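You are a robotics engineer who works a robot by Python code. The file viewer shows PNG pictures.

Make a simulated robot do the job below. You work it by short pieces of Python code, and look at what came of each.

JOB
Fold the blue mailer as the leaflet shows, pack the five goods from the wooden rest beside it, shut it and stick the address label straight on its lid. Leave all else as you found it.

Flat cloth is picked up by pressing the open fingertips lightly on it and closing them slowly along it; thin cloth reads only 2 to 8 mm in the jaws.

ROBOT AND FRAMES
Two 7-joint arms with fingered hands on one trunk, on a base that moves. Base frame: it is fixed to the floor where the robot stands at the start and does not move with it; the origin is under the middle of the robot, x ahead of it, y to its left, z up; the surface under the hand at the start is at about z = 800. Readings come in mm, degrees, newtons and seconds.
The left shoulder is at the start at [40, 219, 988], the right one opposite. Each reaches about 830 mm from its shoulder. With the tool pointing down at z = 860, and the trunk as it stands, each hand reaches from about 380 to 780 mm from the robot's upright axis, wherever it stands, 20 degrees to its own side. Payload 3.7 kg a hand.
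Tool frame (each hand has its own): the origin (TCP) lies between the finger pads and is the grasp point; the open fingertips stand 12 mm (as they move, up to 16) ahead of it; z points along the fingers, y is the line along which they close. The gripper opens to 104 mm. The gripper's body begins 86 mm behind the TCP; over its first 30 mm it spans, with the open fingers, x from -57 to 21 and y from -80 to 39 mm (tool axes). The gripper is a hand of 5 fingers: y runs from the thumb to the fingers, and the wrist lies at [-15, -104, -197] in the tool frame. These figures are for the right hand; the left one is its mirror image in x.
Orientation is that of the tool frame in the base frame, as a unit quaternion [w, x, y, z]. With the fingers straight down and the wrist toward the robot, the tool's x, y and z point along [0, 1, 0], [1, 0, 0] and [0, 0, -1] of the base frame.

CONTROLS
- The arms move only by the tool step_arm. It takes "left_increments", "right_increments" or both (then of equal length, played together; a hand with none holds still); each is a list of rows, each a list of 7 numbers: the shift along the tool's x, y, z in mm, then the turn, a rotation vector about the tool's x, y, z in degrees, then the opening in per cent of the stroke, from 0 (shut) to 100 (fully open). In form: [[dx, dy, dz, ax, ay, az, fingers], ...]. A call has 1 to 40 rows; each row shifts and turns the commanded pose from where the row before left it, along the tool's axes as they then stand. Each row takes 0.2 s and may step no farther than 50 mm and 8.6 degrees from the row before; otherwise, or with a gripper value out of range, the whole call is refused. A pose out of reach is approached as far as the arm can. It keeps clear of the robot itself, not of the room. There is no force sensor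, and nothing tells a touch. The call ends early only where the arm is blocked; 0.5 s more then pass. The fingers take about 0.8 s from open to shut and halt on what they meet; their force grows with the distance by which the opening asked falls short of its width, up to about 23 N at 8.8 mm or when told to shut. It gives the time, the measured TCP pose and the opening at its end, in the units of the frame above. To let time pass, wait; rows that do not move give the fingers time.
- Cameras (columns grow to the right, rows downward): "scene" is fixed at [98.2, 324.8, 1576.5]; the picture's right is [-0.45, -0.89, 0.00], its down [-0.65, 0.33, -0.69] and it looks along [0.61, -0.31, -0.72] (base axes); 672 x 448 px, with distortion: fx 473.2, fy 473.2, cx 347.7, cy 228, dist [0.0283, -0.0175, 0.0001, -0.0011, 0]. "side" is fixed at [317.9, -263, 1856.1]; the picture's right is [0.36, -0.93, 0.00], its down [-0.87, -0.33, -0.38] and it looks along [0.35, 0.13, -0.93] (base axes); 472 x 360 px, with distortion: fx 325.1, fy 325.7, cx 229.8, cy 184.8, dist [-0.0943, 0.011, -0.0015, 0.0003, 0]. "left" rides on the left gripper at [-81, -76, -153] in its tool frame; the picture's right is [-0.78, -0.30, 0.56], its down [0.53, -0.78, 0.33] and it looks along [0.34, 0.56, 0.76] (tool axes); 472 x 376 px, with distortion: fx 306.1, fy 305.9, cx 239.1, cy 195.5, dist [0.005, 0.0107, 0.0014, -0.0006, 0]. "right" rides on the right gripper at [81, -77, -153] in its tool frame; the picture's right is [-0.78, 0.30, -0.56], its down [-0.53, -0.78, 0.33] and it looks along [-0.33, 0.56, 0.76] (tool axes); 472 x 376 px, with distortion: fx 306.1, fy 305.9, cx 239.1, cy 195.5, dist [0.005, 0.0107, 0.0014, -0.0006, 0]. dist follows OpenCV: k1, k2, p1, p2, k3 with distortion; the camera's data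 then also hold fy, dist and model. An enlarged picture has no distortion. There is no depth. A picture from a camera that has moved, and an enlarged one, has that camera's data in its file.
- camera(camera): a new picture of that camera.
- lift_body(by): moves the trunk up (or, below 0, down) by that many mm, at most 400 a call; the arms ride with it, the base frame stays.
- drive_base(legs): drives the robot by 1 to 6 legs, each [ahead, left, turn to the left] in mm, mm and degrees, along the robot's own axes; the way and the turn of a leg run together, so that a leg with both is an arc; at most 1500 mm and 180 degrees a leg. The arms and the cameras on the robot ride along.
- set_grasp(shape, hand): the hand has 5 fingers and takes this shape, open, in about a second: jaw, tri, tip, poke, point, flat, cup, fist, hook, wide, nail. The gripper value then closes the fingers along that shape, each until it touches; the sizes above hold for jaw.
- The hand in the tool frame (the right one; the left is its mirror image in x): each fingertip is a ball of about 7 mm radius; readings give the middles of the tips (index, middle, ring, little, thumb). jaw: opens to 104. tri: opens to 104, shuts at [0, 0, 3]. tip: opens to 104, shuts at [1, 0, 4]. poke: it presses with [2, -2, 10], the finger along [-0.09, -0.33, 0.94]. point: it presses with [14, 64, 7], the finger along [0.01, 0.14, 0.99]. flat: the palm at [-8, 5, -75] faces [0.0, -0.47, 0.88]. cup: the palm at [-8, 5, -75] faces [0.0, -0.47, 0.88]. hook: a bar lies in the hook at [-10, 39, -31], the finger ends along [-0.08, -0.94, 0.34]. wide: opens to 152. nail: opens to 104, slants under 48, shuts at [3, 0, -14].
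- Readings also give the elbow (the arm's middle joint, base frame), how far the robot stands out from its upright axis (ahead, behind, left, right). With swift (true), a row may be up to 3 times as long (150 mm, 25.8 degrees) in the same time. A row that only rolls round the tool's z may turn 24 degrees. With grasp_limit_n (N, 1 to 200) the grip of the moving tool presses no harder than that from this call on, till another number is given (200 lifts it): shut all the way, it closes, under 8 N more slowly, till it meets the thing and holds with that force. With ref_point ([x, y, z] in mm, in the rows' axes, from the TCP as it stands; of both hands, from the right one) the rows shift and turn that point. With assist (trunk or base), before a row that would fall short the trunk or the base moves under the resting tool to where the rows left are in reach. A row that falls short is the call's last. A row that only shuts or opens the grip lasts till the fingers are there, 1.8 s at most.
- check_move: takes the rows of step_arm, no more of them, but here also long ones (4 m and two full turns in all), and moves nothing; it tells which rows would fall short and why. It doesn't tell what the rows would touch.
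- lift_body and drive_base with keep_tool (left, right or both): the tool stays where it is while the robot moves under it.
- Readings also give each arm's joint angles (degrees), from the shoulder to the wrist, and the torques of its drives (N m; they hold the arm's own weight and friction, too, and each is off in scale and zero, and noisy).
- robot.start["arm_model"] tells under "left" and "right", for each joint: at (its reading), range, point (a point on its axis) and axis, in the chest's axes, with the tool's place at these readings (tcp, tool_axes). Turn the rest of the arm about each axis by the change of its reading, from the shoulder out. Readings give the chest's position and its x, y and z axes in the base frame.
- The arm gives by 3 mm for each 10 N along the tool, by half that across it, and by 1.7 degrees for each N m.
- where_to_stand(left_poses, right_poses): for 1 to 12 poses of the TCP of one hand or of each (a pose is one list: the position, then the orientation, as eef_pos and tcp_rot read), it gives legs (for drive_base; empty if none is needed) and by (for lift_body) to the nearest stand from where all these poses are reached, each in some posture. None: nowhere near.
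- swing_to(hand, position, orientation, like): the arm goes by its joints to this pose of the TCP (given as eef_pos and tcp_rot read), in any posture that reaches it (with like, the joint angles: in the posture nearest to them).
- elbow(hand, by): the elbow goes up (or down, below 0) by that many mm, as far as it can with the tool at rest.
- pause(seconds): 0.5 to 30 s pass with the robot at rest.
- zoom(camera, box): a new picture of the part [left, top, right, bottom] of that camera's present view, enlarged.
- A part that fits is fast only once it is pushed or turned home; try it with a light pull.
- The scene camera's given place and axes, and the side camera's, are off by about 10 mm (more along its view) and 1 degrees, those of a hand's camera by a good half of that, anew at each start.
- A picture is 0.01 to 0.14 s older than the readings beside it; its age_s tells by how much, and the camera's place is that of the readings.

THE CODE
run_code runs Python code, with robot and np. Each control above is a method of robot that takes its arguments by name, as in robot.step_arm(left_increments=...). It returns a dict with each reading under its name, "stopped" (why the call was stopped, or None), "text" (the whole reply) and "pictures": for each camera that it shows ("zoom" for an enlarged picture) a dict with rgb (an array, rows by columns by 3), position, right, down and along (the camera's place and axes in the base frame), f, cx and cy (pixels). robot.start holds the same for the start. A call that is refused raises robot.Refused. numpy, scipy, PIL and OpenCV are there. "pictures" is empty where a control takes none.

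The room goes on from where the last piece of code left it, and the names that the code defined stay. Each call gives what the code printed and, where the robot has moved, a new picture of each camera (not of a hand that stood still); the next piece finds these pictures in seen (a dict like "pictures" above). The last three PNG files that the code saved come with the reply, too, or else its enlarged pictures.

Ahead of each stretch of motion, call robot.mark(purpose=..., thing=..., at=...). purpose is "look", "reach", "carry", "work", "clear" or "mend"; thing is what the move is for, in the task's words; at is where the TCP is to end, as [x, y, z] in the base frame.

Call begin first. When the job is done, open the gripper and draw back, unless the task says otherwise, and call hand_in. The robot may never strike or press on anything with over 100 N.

Request:
begin()

```text
The code runs in /workdir/runs/start0.
t: 0.0
left_eef_pos: [453.9, 280.7, 1076.0]
left_tcp_rot: [0.001, 0.707, 0.707, -0.002]
left_finger_gap: 103.6
left_shape: jaw
left_fingertips: [[-5.7, 58.0, 2.9], [11.2, 59.2, 3.9], [27.4, 59.9, 0.4], [42.3, 57.4, -18.8], [0.3, -59.4, 1.8]]
left_joint angles: [102.4, 49.7, -46.8, 98.8, 76.9, -115.2, 40.3]
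left_joint torques: [11.75, -1.7, 2.71, -1.21, -0.2, 0.26, 0.15]
left_elbow: [247.0, 451.4, 1051.7]
right_eef_pos: [526.4, -88.6, 1007.8]
right_tcp_rot: [0.001, 0.707, 0.707, -0.002]
right_finger_gap: 103.6
right_shape: jaw
right_fingertips: [[6.4, 58.5, 4.0], [-10.9, 58.7, 4.0], [-28.2, 59.7, 1.3], [-43.6, 56.5, -18.3], [0.1, -58.6, 2.1]]
right_joint angles: [102.8, 25.8, -65.7, 91.7, -111.9, 102.9, -121.3]
right_joint torques: [17.24, -1.58, 5.55, 0.43, -0.69, -0.67, 0.02]
right_elbow: [324.0, -340.1, 1060.7]
trunk travel left (down, up): [-225.0, 246.0]
robot x, y, heading: [0.8, 0.7, -0.0]
stands out: [603.0, 427.0, 532.0, 415.0]
chest position: [2.0, -0.1, 988.1]
chest axes: [[1.0, 0.0, -0.0017], [0.0, 1.0, -0.0009], [0.0017, 0.0009, 1.0]]
at 0 s; pictures: scene, right, left, side
```

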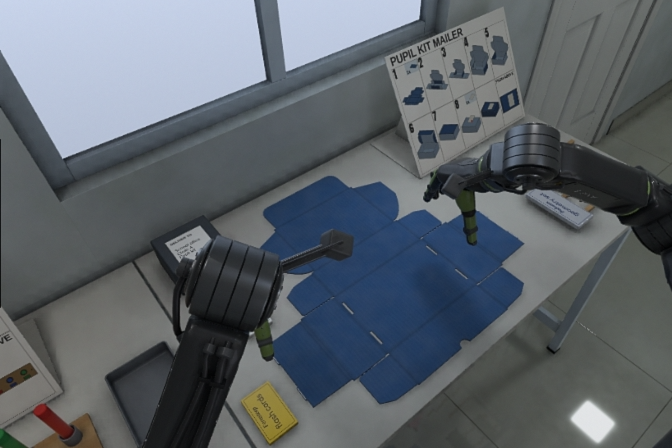

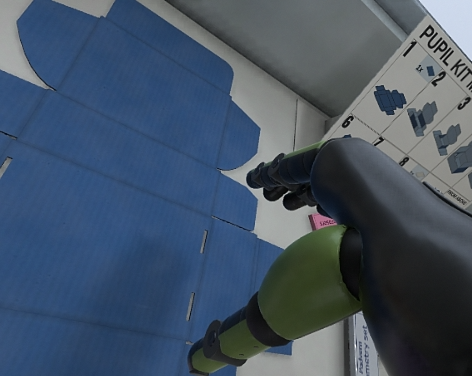

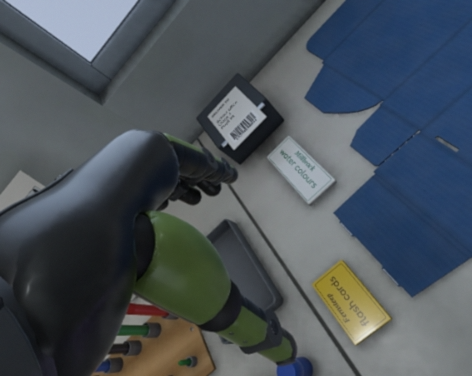

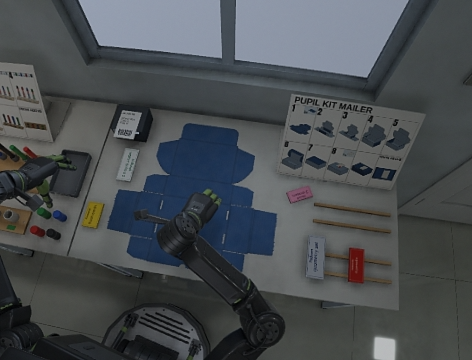

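```python
from PIL import Image
import cv2
def Z(cam,box,name):
    r=robot.zoom(camera=cam,box=box); p=r['pictures']['zoom']
    Image.fromarray(p['rgb']).save(name); return p
p=Z('scene',[380,0,540,180],'a.png'); print({k:v for k,v in p.items() if k!='rgb'},p['rgb'].shape)
p=Z('side',[275,90,415,195],'b.png')
p=Z('side',[270,175,410,300],'c.png')
print(robot.start.keys()); print(robot.start['arm_model'])
```

```text
{'position': array([  98.2,  324.8, 1576.5]), 'right': array([-0.4526, -0.8917,  0.    ]), 'down': array([-0.6462,  0.328 , -0.689 ]), 'along': array([ 0.6144, -0.3118, -0.7247]), 'f': 1184.7, 'cx': 55.5, 'cy': 567.7, 'age_s': 0.014} (448, 672, 3)
dict_keys(['stopped', 'text', 't', 'left_eef_pos', 'left_tcp_rot', 'left_finger_gap', 'left_shape', 'left_fingertips', 'left_joint angles', 'left_joint torques', 'left_elbow', 'right_eef_pos', 'right_tcp_rot', 'right_finger_gap', 'right_shape', 'right_fingertips', 'right_joint angles', 'right_joint torques', 'right_elbow', 'trunk travel left (down, up)', 'robot x, y, heading', 'stands out', 'chest position', 'chest axes', 'pictures', 'arm_model'])
{'left': {'at': [102.4, 49.74, -46.84, 98.85, 76.88, -115.23, 40.28], 'range': [[-66.0, 170.0], [-23.0, 147.0], [-147.0, 147.0], [2.0, 144.0], [-164.0, 164.0], [-115.0, 115.0], [-172.0, 172.0]], 'point': [[38.3, 149.8, 0.8], [38.3, 218.3, 0.8], [98.4, 290.9, 14.2], [246.4, 450.9, 61.2], [287.6, 409.8, 137.3], [346.1, 293.5, 288.0], [379.3, 293.5, 244.1]], 'axis': [[0.0, -1.0, -0.0009], [-0.2164, -0.0008, 0.9763], [-0.631, -0.763, -0.1405], [0.6674, -0.4415, -0.5996], [-0.2937, 0.5839, -0.7568], [-0.515, -0.7637, -0.3893], [-0.6033, 0.0003, 0.7975]], 'slides': [False, False, False, False, False, False, False], 'tcp': [450.9, 278.4, 90.9], 'tool_axes': [[-0.0008, 1.0, -0.0009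], [1.0, 0.0008, 0.0019], [0.0019, -0.0009, -1.0]]}, 'right': {'at': [102.8, 25.8, -65.7, 91.72, -111.87, 102.9, -121.26], 'range': [[-66.0, 170.0], [-23.0, 147.0], [-147.0, 147.0], [2.0, 144.0], [-164.0, 164.0], [-115.0, 115.0], [-172.0, 172.0]], 'point': [[38.3, -151.5, 0.5], [38.3, -220.0, 0.5], [121.9, -261.4, 19.5], [322.6, -341.7, 73.9], [365.5, -271.9, 123.6], [418.9, -106.1, 219.9], [452.1, -106.0, 176.1]], 'axis': [[0.0, -1.0, -0.0009], [0.2232, 0.0008, -0.9748], [0.8776, -0.4354, 0.2006], [-0.378, -0.3712, 0.8482], [0.2684, 0.8329, 0.4841], [-0.6815, 0.5193, -0.5156], [0.6037, 0.0007, -0.7972]], 'slides': [False, False, False, False, False, False, False], 'tcp': [523.8, -90.9, 22.9], 'tool_axes': [[-0.0001, 1.0, 0.0008], [1.0, 0.0001, 0.0023], [0.0023, 0.0008, -1.0]]}}
at 0 s; pictures: a.png, b.png, c.png
```

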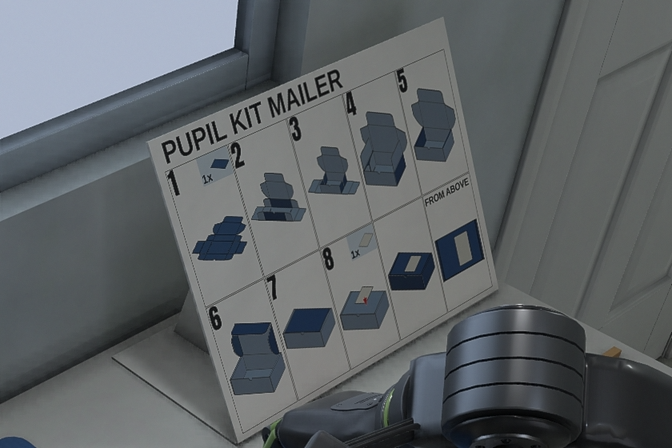

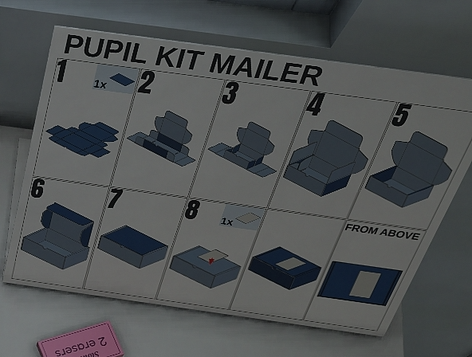

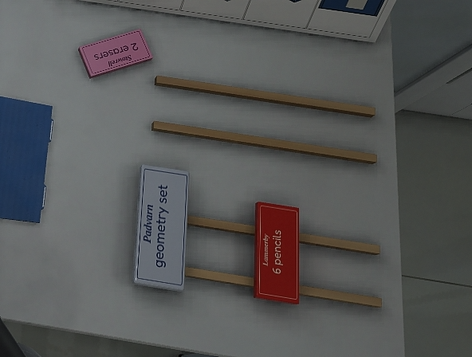

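```python
def ZZ(cam,box,scale=1):
    p=robot.zoom(camera=cam,box=box)['pictures']['zoom']; return p
def bright(im,g=1.6):
    return np.clip(im.astype(float)*g,0,255).astype(np.uint8)
a=ZZ('side',[283,103,343,148])['rgb']; b=ZZ('side',[330,110,410,160])['rgb']; c=ZZ('side',[276,140,346,190])['rgb']; d=ZZ('side',[330,145,400,195])['rgb']
print(a.shape,b.shape,c.shape,d.shape)
im=np.vstack([np.hstack([a,b]),np.hstack([c,d])]); Image.fromarray(bright(im,1.8)).resize((1416,1080),Image.LANCZOS).save('a.png')
a=ZZ('scene',[392,52,472,112])['rgb']; b=ZZ('scene',[442,25,522,85])['rgb']; c=ZZ('scene',[405,110,485,170])['rgb']; d=ZZ('scene',[455,80,535,140])['rgb']
im=np.vstack([np.hstack([a,b]),np.hstack([c,d])]); Image.fromarray(bright(im,1.6)).save('b.png')
```

```text
(357, 472, 3) (357, 472, 3) (357, 472, 3) (357, 472, 3)
at 0 s; pictures: a.png, b.png
```

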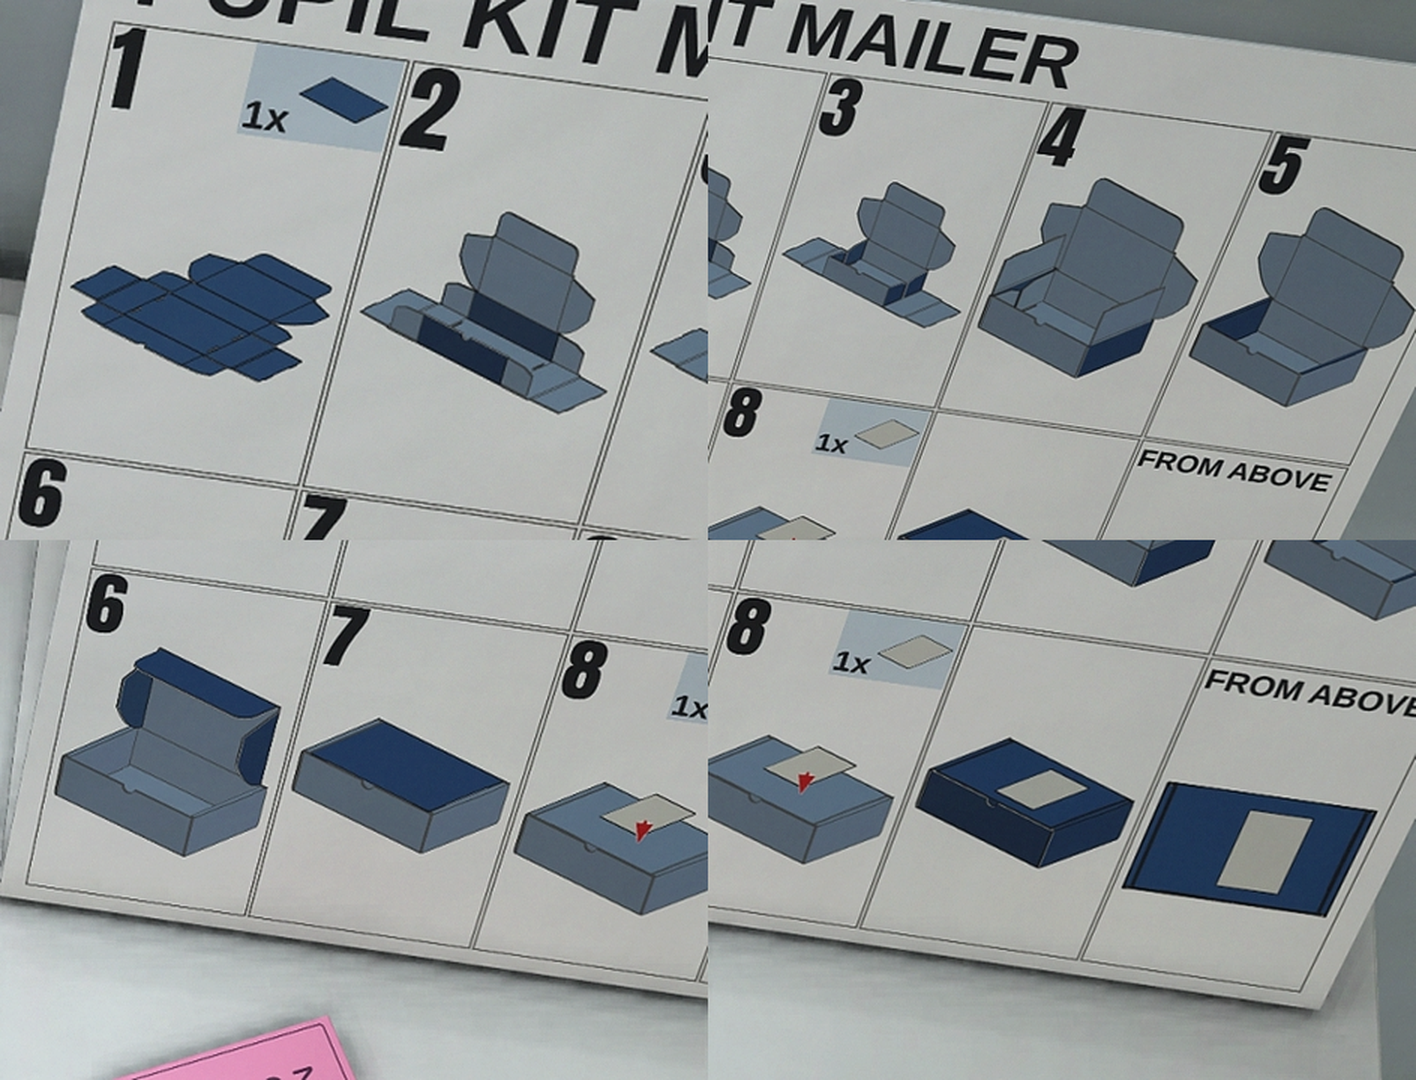

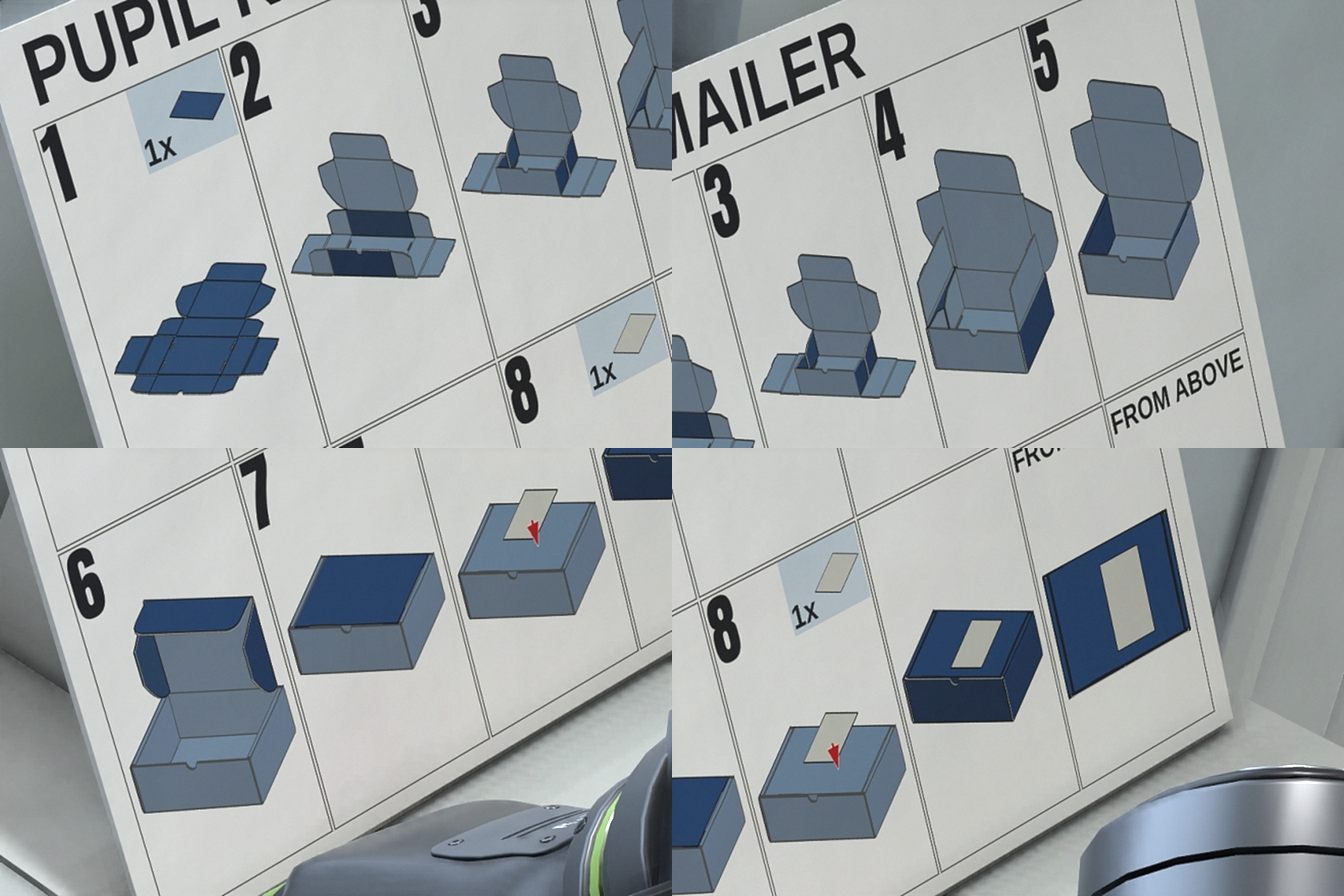

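```python
S=robot.start['pictures']
for k in S: print(k,{kk:(v if kk!='rgb' else v.shape) for kk,v in S[k].items()})
p1=ZZ('scene',[250,165,540,410]); Image.fromarray(bright(p1['rgb'],1.5)).resize((1344,896),Image.LANCZOS).save('a.png')
p2=ZZ('side',[95,115,290,275]); Image.fromarray(bright(p2['rgb'],2.0)).resize((1416,1071),Image.LANCZOS).save('b.png')
p3=ZZ('left',[180,60,340,210]); Image.fromarray(bright(p3['rgb'],1.5)).resize((944,752),Image.LANCZOS).save('c.png')
```

```text
scene {'position': array([  98.2,  324.8, 1576.5]), 'right': array([-0.4526, -0.8917,  0.    ]), 'down': array([-0.6462,  0.328 , -0.689 ]), 'along': array([ 0.6144, -0.3118, -0.7247]), 'f': 473.2, 'cx': 347.7, 'cy': 228.0, 'fy': 473.2, 'dist': array([ 0.0283, -0.0175,  0.0001, -0.0011,  0.    ]), 'model': 'radial', 'age_s': 0.014, 'rgb': (448, 672, 3)}
right {'position': array([ 451.3,   -7.9, 1161.3]), 'right': array([ 0.2945, -0.7768,  0.5567]), 'down': array([-0.7787, -0.5327, -0.3314]), 'along': array([ 0.5539, -0.336 , -0.7618]), 'f': 306.1, 'cx': 239.1, 'cy': 195.5, 'fy': 305.9, 'dist': array([ 0.005 ,  0.0107,  0.0014, -0.0006,  0.    ]), 'model': 'radial', 'age_s': 0.027, 'rgb': (376, 472, 3)}
left {'position': array([ 379.9,  201.6, 1227.7]), 'right': array([-0.2966, -0.7777, -0.5542]), 'down': array([-0.7768,  0.534 , -0.3336]), 'along': array([ 0.5554,  0.3316, -0.7626]), 'f': 306.1, 'cx': 239.1, 'cy': 195.5, 'fy': 305.9, 'dist': array([ 0.005 ,  0.0107,  0.0014, -0.0006,  0.    ]), 'model': 'radial', 'age_s': 0.028, 'rgb': (376, 472, 3)}
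side {'position': array([ 317.9, -263. , 1856.1]), 'right': array([ 0.3565, -0.9343,  0.    ]), 'down': array([-0.8652, -0.3301, -0.3774]), 'along': array([ 0.3526,  0.1346, -0.926 ]), 'f': 325.1, 'cx': 229.8, 'cy': 184.8, 'fy': 325.7, 'dist': array([-0.0943,  0.011 , -0.0015,  0.0003,  0.    ]), 'model': 'radial', 'age_s': 0.019, 'rgb': (360, 472, 3)}
at 0 s; pictures: a.png, b.png, c.png
```

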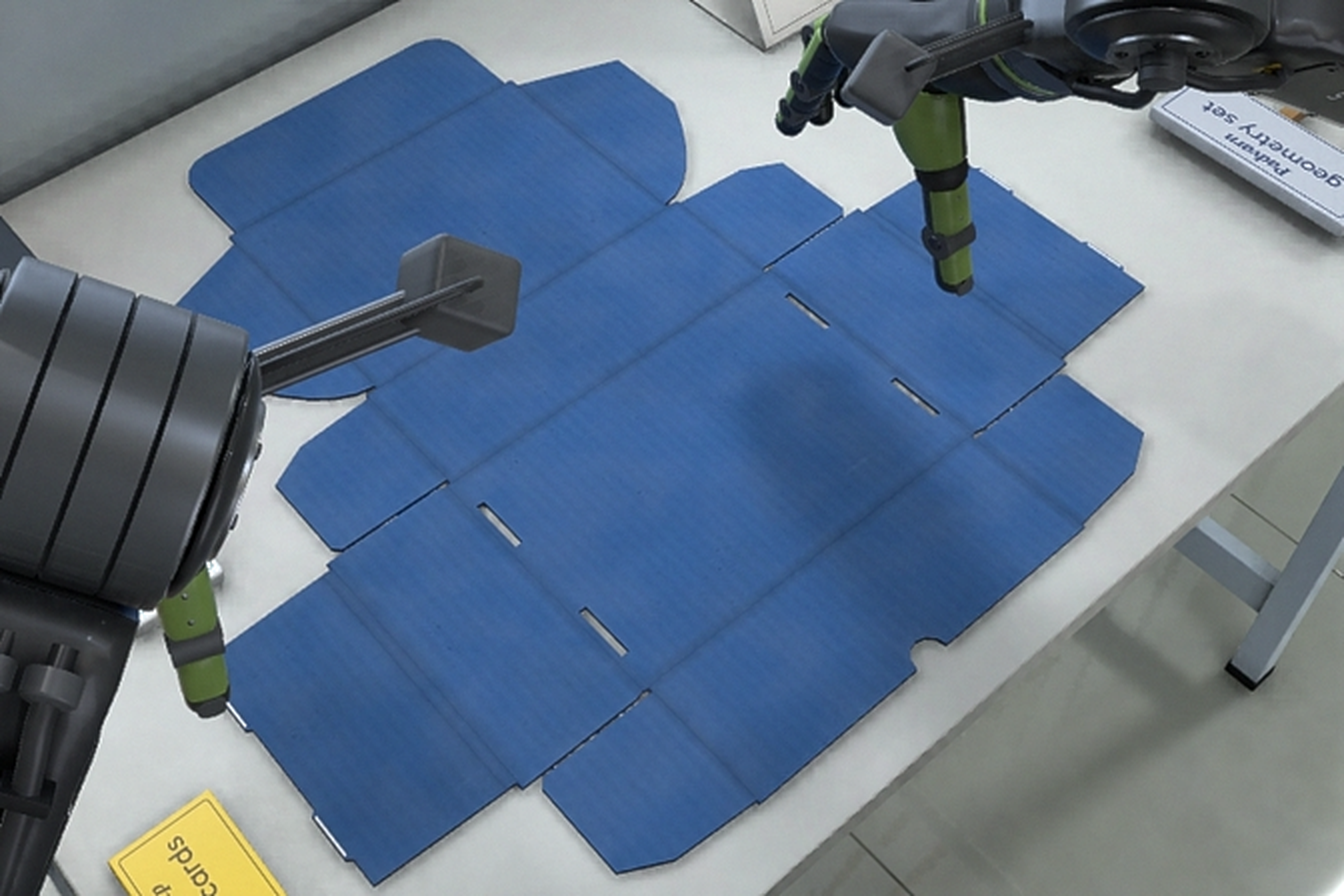

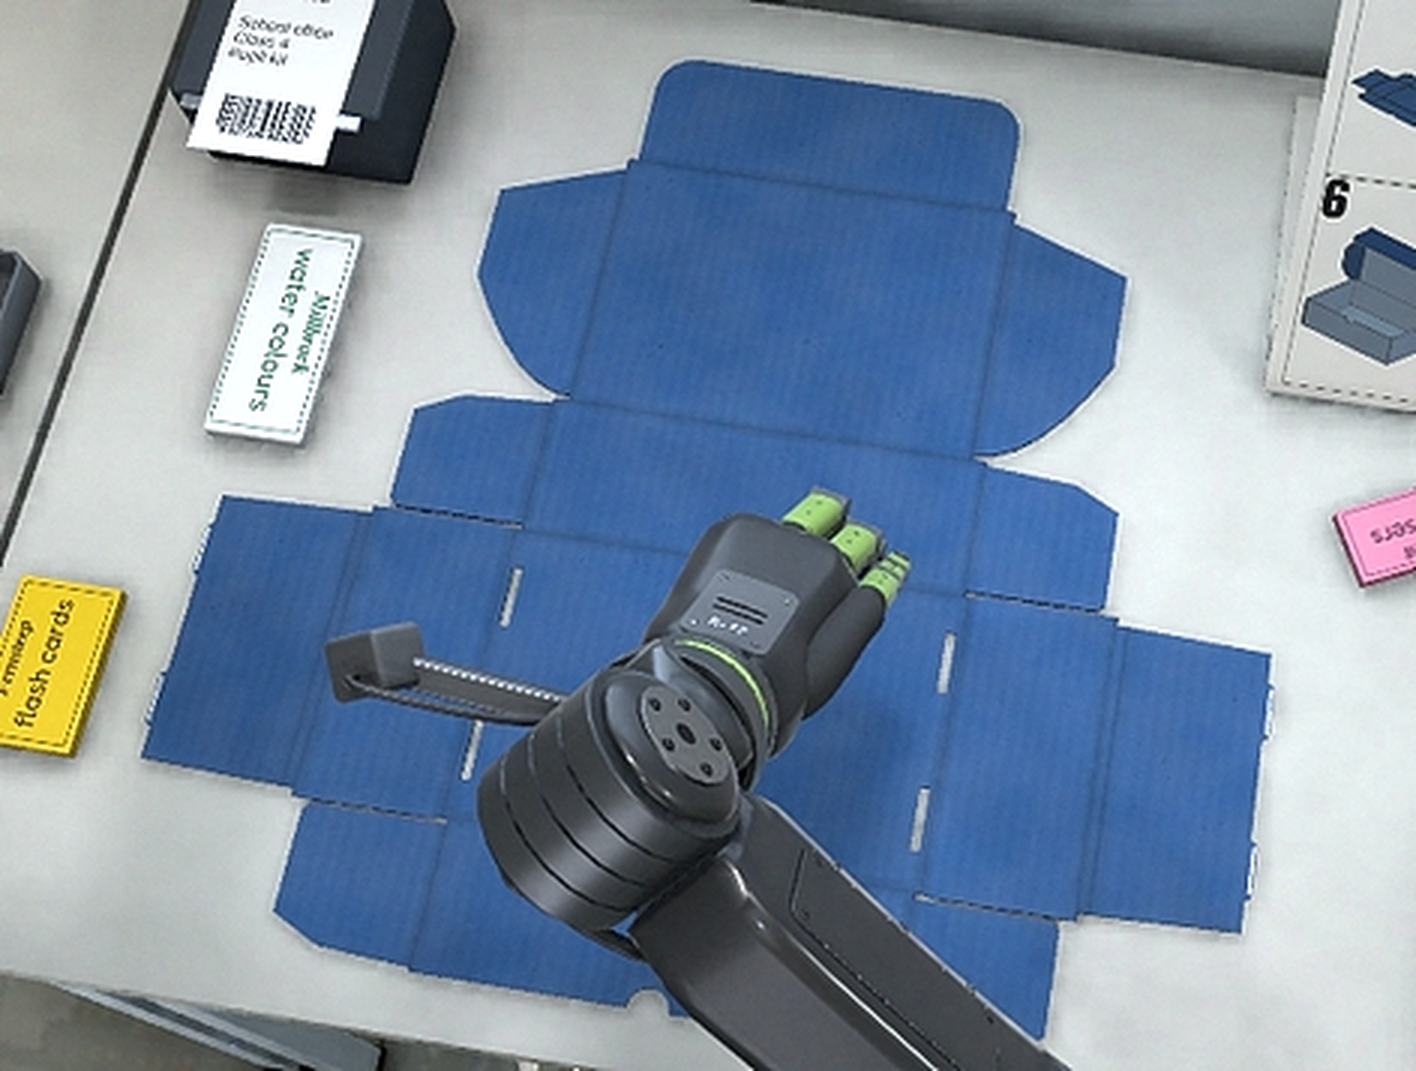

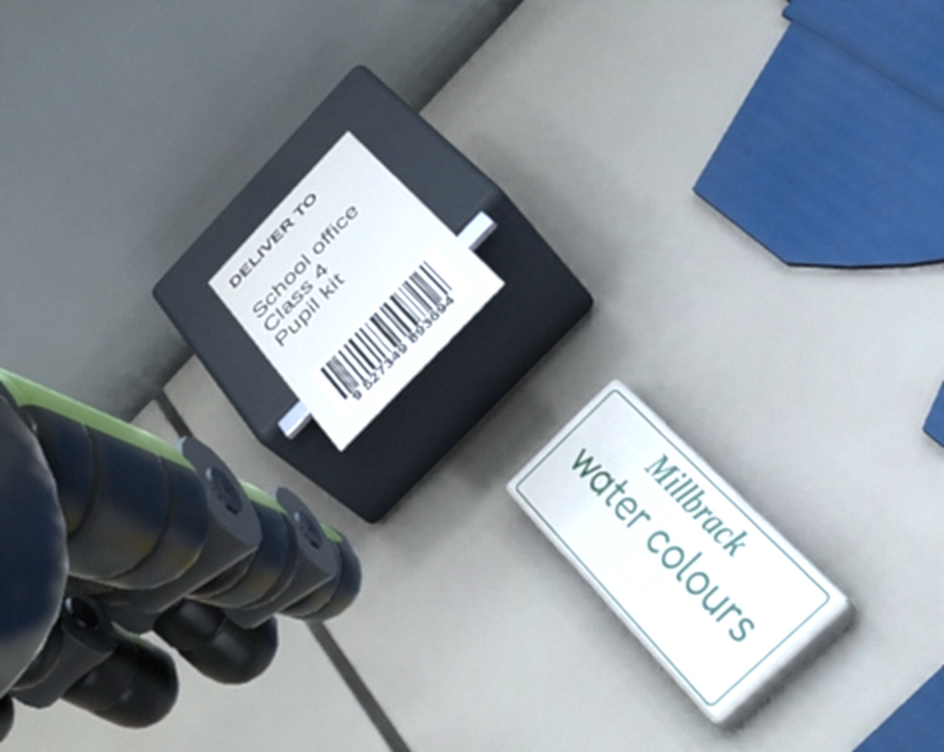

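```python
from scipy.spatial.transform import Rotation as Rot, Slerp
from scipy.optimize import least_squares
np.set_printoptions(precision=1,suppress=True,linewidth=150)
def camR(p): return np.array([p['right'],p['down'],p['along']],float)
def Kof(p): return np.array([[p['f'],0,p['cx']],[0,p.get('fy',p['f']),p['cy']],[0,0,1.]])
def Dof(p): return np.array(p.get('dist',np.zeros(5)),float)
def proj(p,X):
    X=np.atleast_2d(np.array(X,float)); c=(X-p['position'])@camR(p).T
    x=c[:,0]/c[:,2]; y=c[:,1]/c[:,2]; k1,k2,p1,p2,k3=Dof(p); r2=x*x+y*y
    rad=1+k1*r2+k2*r2**2+k3*r2**3
    xd=x*rad+2*p1*x*y+p2*(r2+2*x*x); yd=y*rad+p1*(r2+2*y*y)+2*p2*x*y
    return np.stack([p['f']*xd+p['cx'],p.get('fy',p['f'])*yd+p['cy']],1)
def ray(p,uv):
    uv=np.atleast_2d(np.array(uv,float))
    n=cv2.undistortPoints(uv.reshape(-1,1,2),Kof(p),Dof(p)).reshape(-1,2)
    d=np.c_[n,np.ones(len(n))]@camR(p); return d/np.linalg.norm(d,axis=1)[:,None]
def onz(p,uv,z):
    d=ray(p,uv); t=(z-p['position'][2])/d[:,2]; return p['position']+d*t[:,None]
def tri(*obs):
    A=np.zeros((3,3));b=np.zeros(3)
    for p,uv in obs:
        d=ray(p,uv)[0]; M=np.eye(3)-np.outer(d,d); A+=M; b+=M@p['position']
    X=np.linalg.solve(A,b)
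    res=[np.linalg.norm(np.cross(X-p['position'],ray(p,uv)[0])) for p,uv in obs]
    return X,np.array(res)
def ortho(p,x0,x1,y0,y1,z,s=2.0):
    # up = +x, left=+y
    H=int((x1-x0)*s);W=int((y1-y0)*s)
    xx,yy=np.meshgrid(x1-np.arange(H)/s,y1-np.arange(W)/s,indexing='ij')
    uv=proj(p,np.stack([xx.ravel(),yy.ravel(),np.full(xx.size,z)],1)).astype(np.float32)
    return cv2.remap(p['rgb'],uv[:,0].reshape(H,W),uv[:,1].reshape(H,W),cv2.INTER_CUBIC)
def grid(im,x0,x1,y0,y1,s,step=50):
    im=im.copy()
    for x in range(int(np.ceil(x0/step))*step,int(x1)+1,step):
        r=int((x1-x)*s); cv2.line(im,(0,r),(12,r),(255,255,0),1); cv2.putText(im,str(x),(14,r+4),0,0.4,(255,255,0),1)
        for y in range(int(np.ceil(y0/step))*step,int(y1)+1,step):
            cv2.drawMarker(im,(int((y1-y)*s),r),(255,255,0),cv2.MARKER_CROSS,5,1)
    for y in range(int(np.ceil(y0/step))*step,int(y1)+1,step):
        c=int((y1-y)*s); cv2.putText(im,str(y),(c-12,12),0,0.4,(255,255,0),1)
    return im
for n,k,g in (('a.png','scene',1.4),('b.png','side',2)):
    Image.fromarray(grid(bright(ortho(S[k],250,1100,-750,600,800,1.1),g),250,1100,-750,600,1.1)).save(n)
```

```text
at 0 s; pictures: a.png, b.png
```

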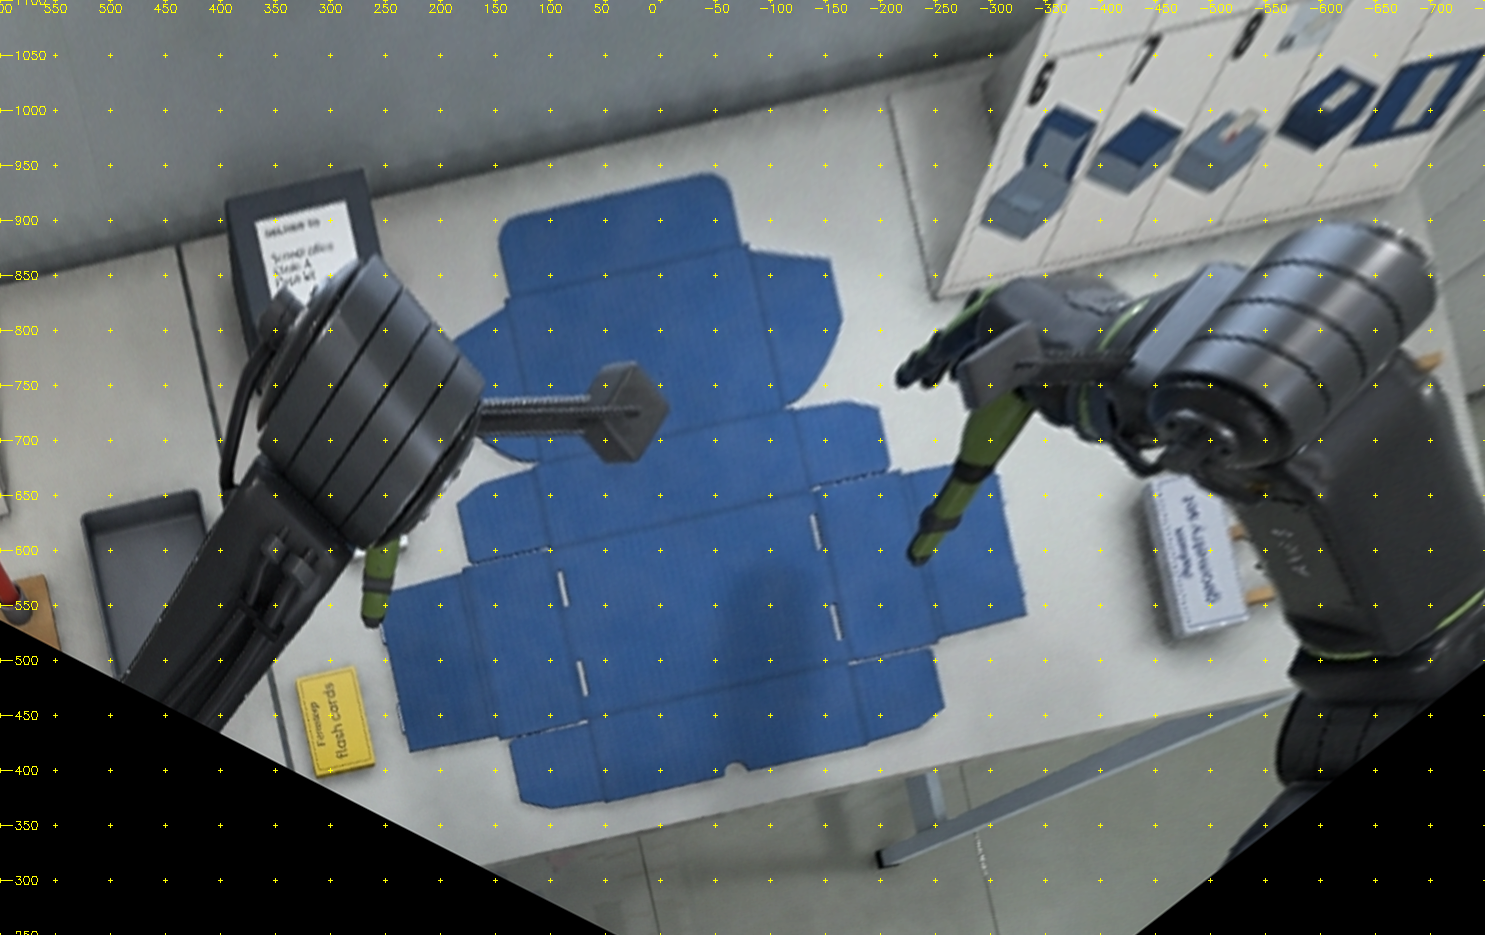

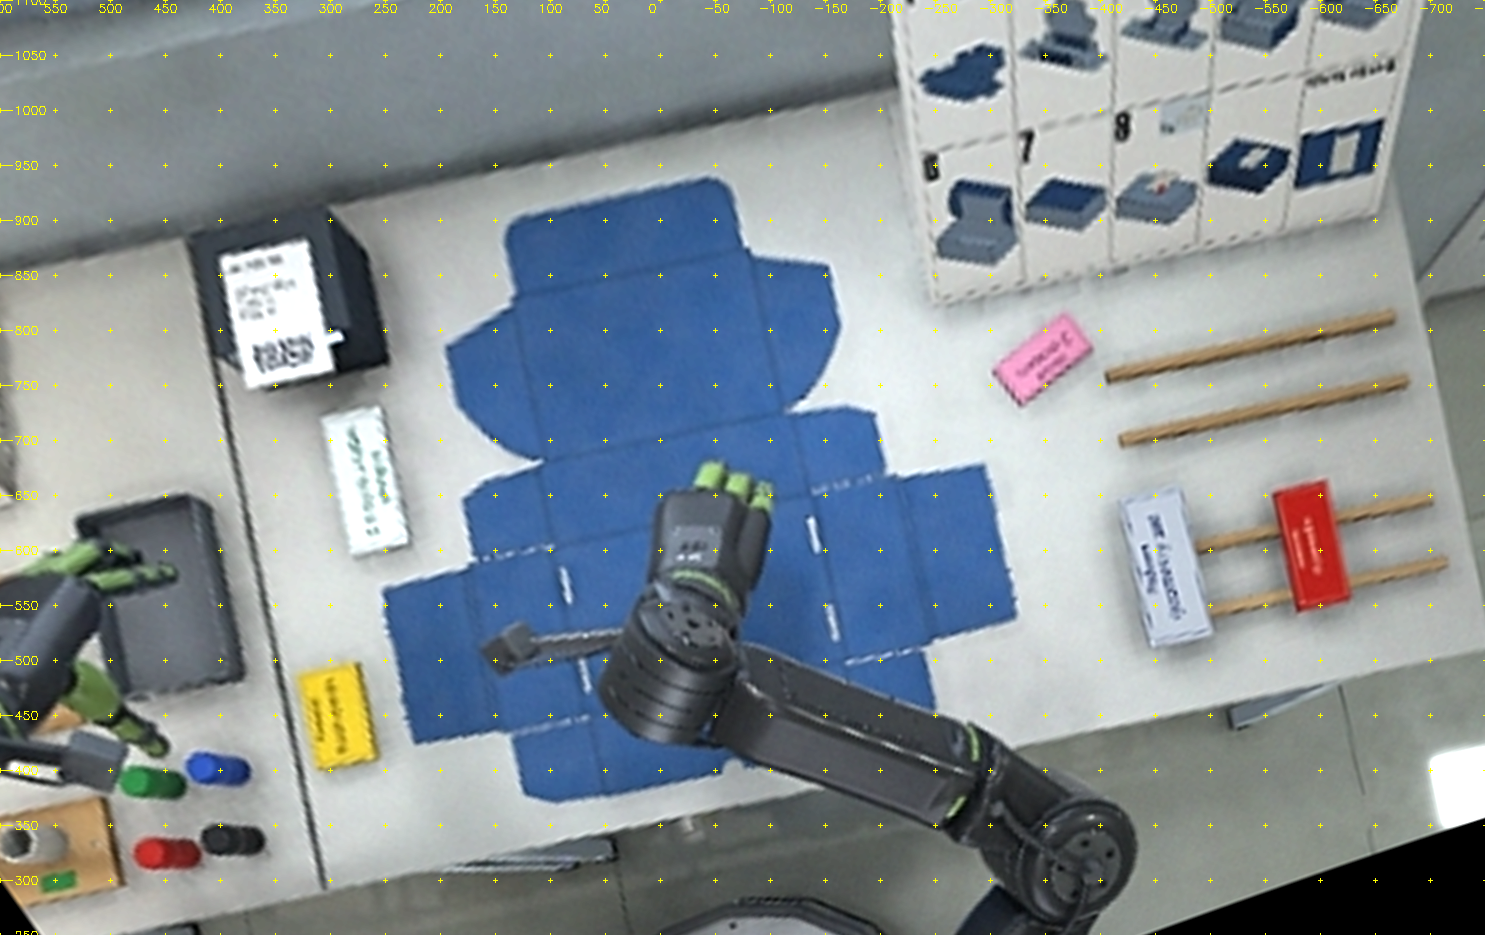

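```python
def show(ims,name,g=1.4,cols=2,scale=1.0):
    h=max(i.shape[0] for i in ims);w=max(i.shape[1] for i in ims)
    ims=[np.pad(i,((0,h-i.shape[0]),(0,w-i.shape[1]),(0,0))) for i in ims]
    while len(ims)%cols: ims.append(np.zeros_like(ims[0]))
    im=np.vstack([np.hstack(ims[i:i+cols]) for i in range(0,len(ims),cols)])
    im=Image.fromarray(bright(im,g))
    if scale!=1: im=im.resize((int(im.width*scale),int(im.height*scale)),Image.LANCZOS)
    im.save(name)
show([ZZ('scene',b)['rgb'] for b in ([270,340,382,414],[340,340,452,414],[430,280,542,354],[440,200,552,274])],'a.png')
show([ZZ('scene',b)['rgb'] for b in ([255,170,367,244],[340,165,452,239],[270,255,382,329],[320,290,432,364])],'b.png')
show([ZZ('right',b)['rgb'] for b in ([160,200,260,280],[160,280,260,360],[190,90,290,170],[190,160,290,240])],'c.png',scale=1.3)
```

```text
at 0 s; pictures: a.png, b.png, c.png
```

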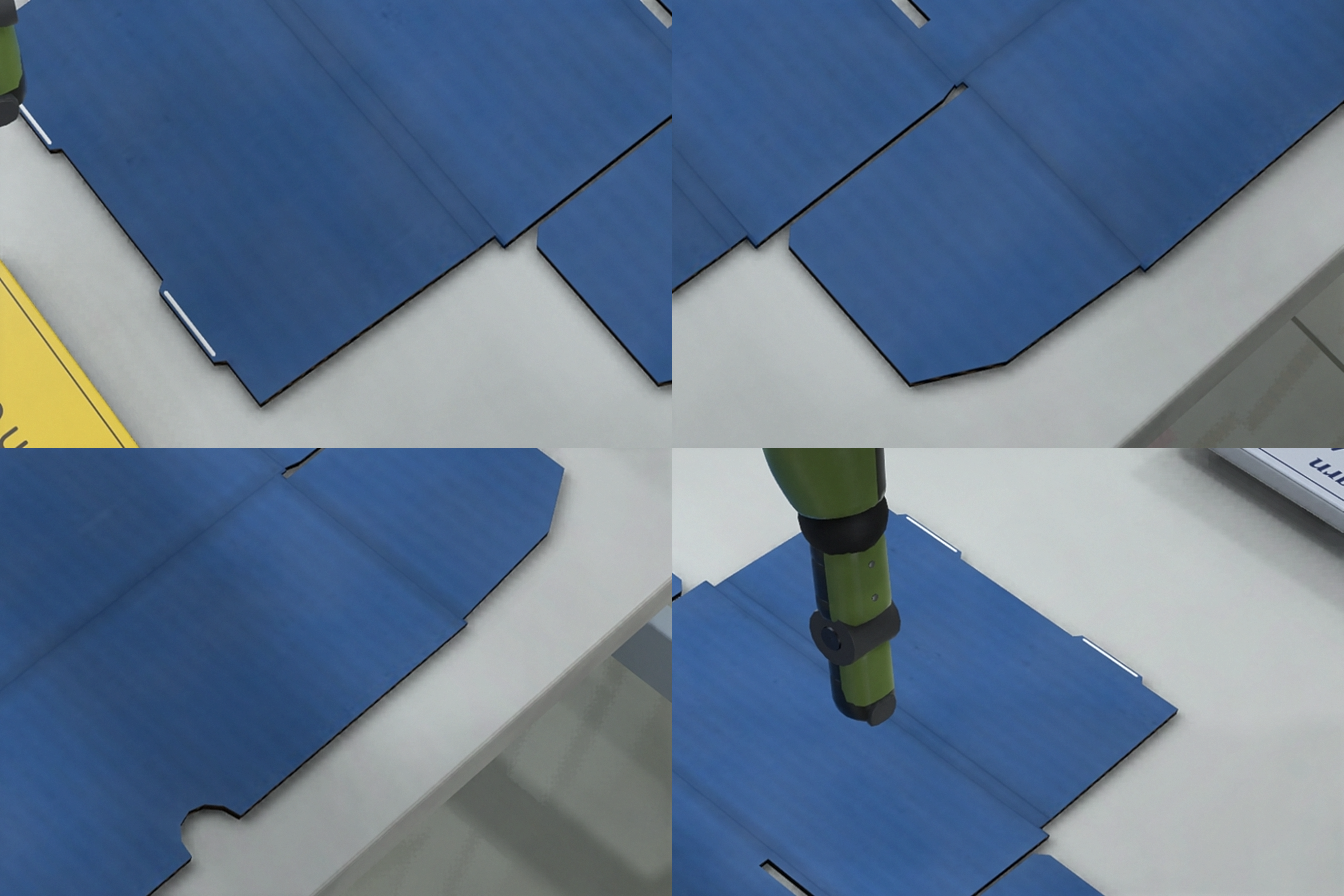

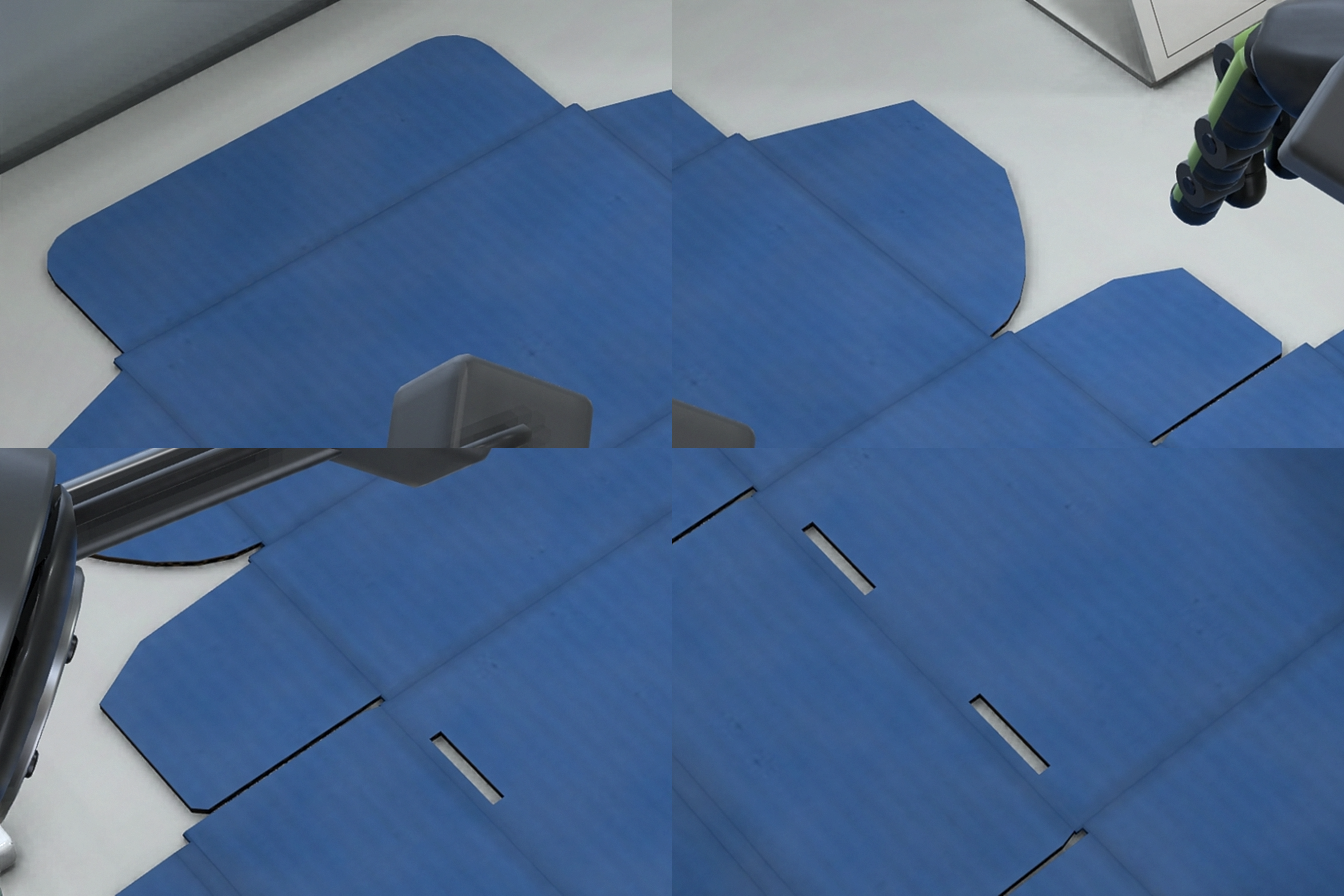

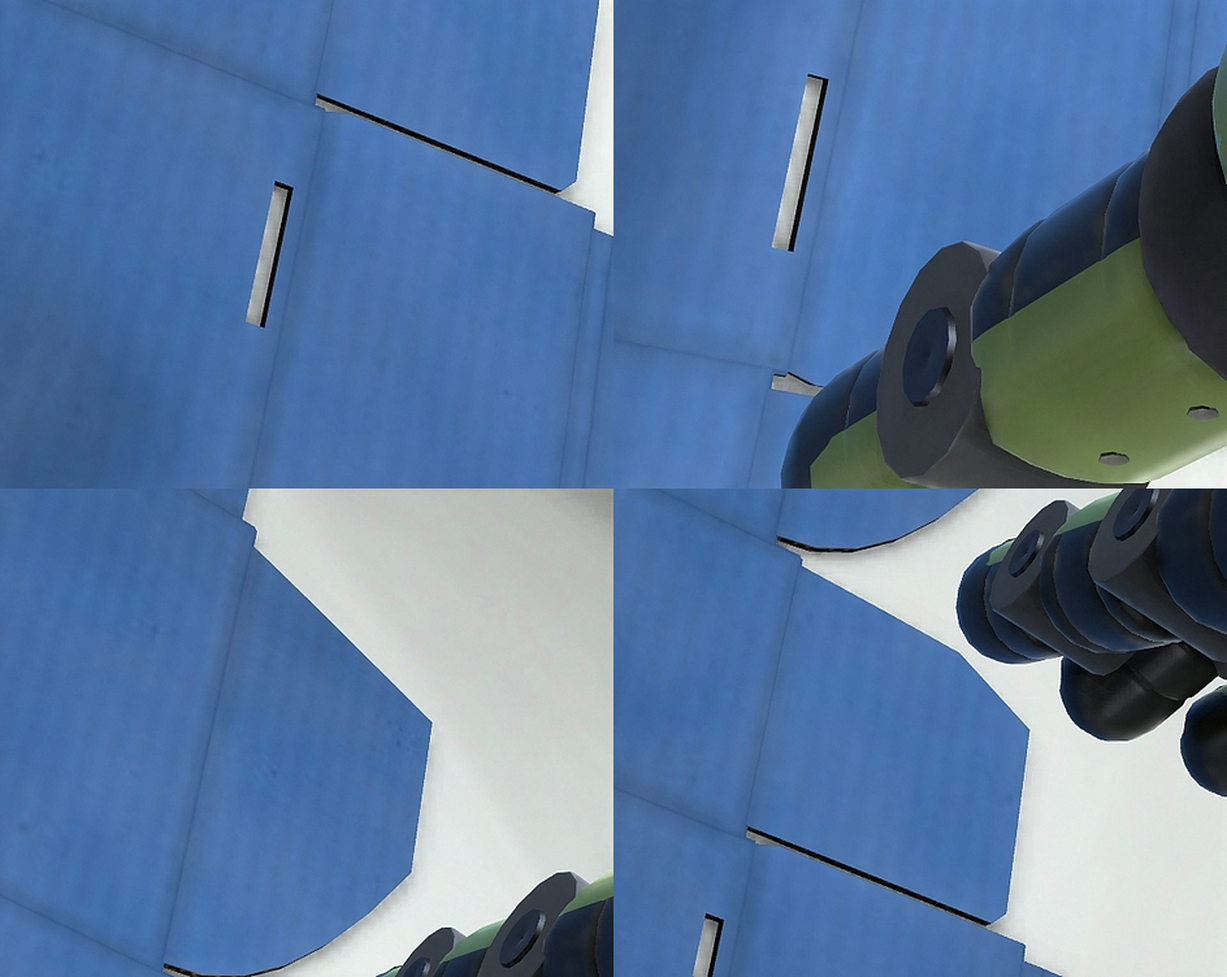

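```python
SZ={'scene':(672,448),'side':(472,360),'left':(472,376),'right':(472,376)}
CORR={k:np.zeros(6) for k in SZ}
def fix(p,cam,c=None):
    c=CORR[cam] if c is None else c
    q=dict(p); R=camR(p); U,_,Vt=np.linalg.svd(R); R=U@Vt
    q['position']=np.array(p['position'],float)+c[:3]@R
    R2=Rot.from_rotvec(np.radians(c[3:])).as_matrix()@R
    q['right'],q['down'],q['along']=R2; q['cam']=cam; q['raw']={k:v for k,v in p.items() if k!='rgb'}
    return q
def tiles(cam,box=None,zoom=4):
    W,H=SZ[cam]; box=box or [0,0,W,H]; w=W/zoom; h=H/zoom; out=[]
    nx=max(1,int(np.ceil((box[2]-box[0])/(w*0.88)))); ny=max(1,int(np.ceil((box[3]-box[1])/(h*0.88))))
    for x in (np.linspace(box[0],box[2]-w,nx) if nx>1 else [(box[0]+box[2]-w)/2]):
        for y in (np.linspace(box[1],box[3]-h,ny) if ny>1 else [(box[1]+box[3]-h)/2]):
            x=min(max(x,0),W-w); y=min(max(y,0),H-h)
            out.append(ZZ(cam,[int(x),int(y),int(x+w),int(y+h)]))
    return out
def warp(ps,X):
    sh=X.shape[:2]; acc=np.zeros(sh+(3,));ws=np.zeros(sh)
    for p in ps:
        uv=proj(p,X.reshape(-1,3)).astype(np.float32); u=uv[:,0].reshape(sh);v=uv[:,1].reshape(sh)
        H,W=p['rgb'].shape[:2]
        w=np.clip(np.minimum(np.minimum(u-1,W-2-u),np.minimum(v-1,H-2-v)),0,30)
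        if w.max()<=0: continue
        acc+=cv2.remap(p['rgb'],u,v,cv2.INTER_LINEAR)*w[...,None]; ws+=w
    return (acc/np.maximum(ws,1e-6)[...,None]).astype(np.uint8)
def plane(x0,x1,y0,y1,z,s,O=np.zeros(3),R=np.eye(3)):
    H=int((x1-x0)*s);W=int((y1-y0)*s)
    xx,yy=np.meshgrid(x1-np.arange(H)/s,y1-np.arange(W)/s,indexing='ij')
    return np.stack([xx,yy,np.full(xx.shape,float(z))],-1)@R.T+O
import time; t0=time.time()
T0={'scene':tiles('scene',[140,160,620,448],4),'side':tiles('side',[70,95,410,300],5),'left':tiles('left',[180,0,472,376],3),'right':tiles('right',[0,0,360,376],3)}
print(time.time()-t0,{k:len(v) for k,v in T0.items()})
B=(350,960,-350,400)
O0={k:warp(T0[k],plane(*B,801.5,2)) for k in T0}
Image.fromarray(grid(bright(O0['right'],1.3),*B,2)).save('a.png');Image.fromarray(grid(bright(O0['left'],1.3),*B,2)).save('b.png');Image.fromarray(grid(bright(O0['scene'],1.3),*B,2)).save('c.png')
```

```text
38.464431285858154 {'scene': 12, 'side': 20, 'left': 12, 'right': 12}
at 0 s; pictures: a.png, b.png, c.png
```

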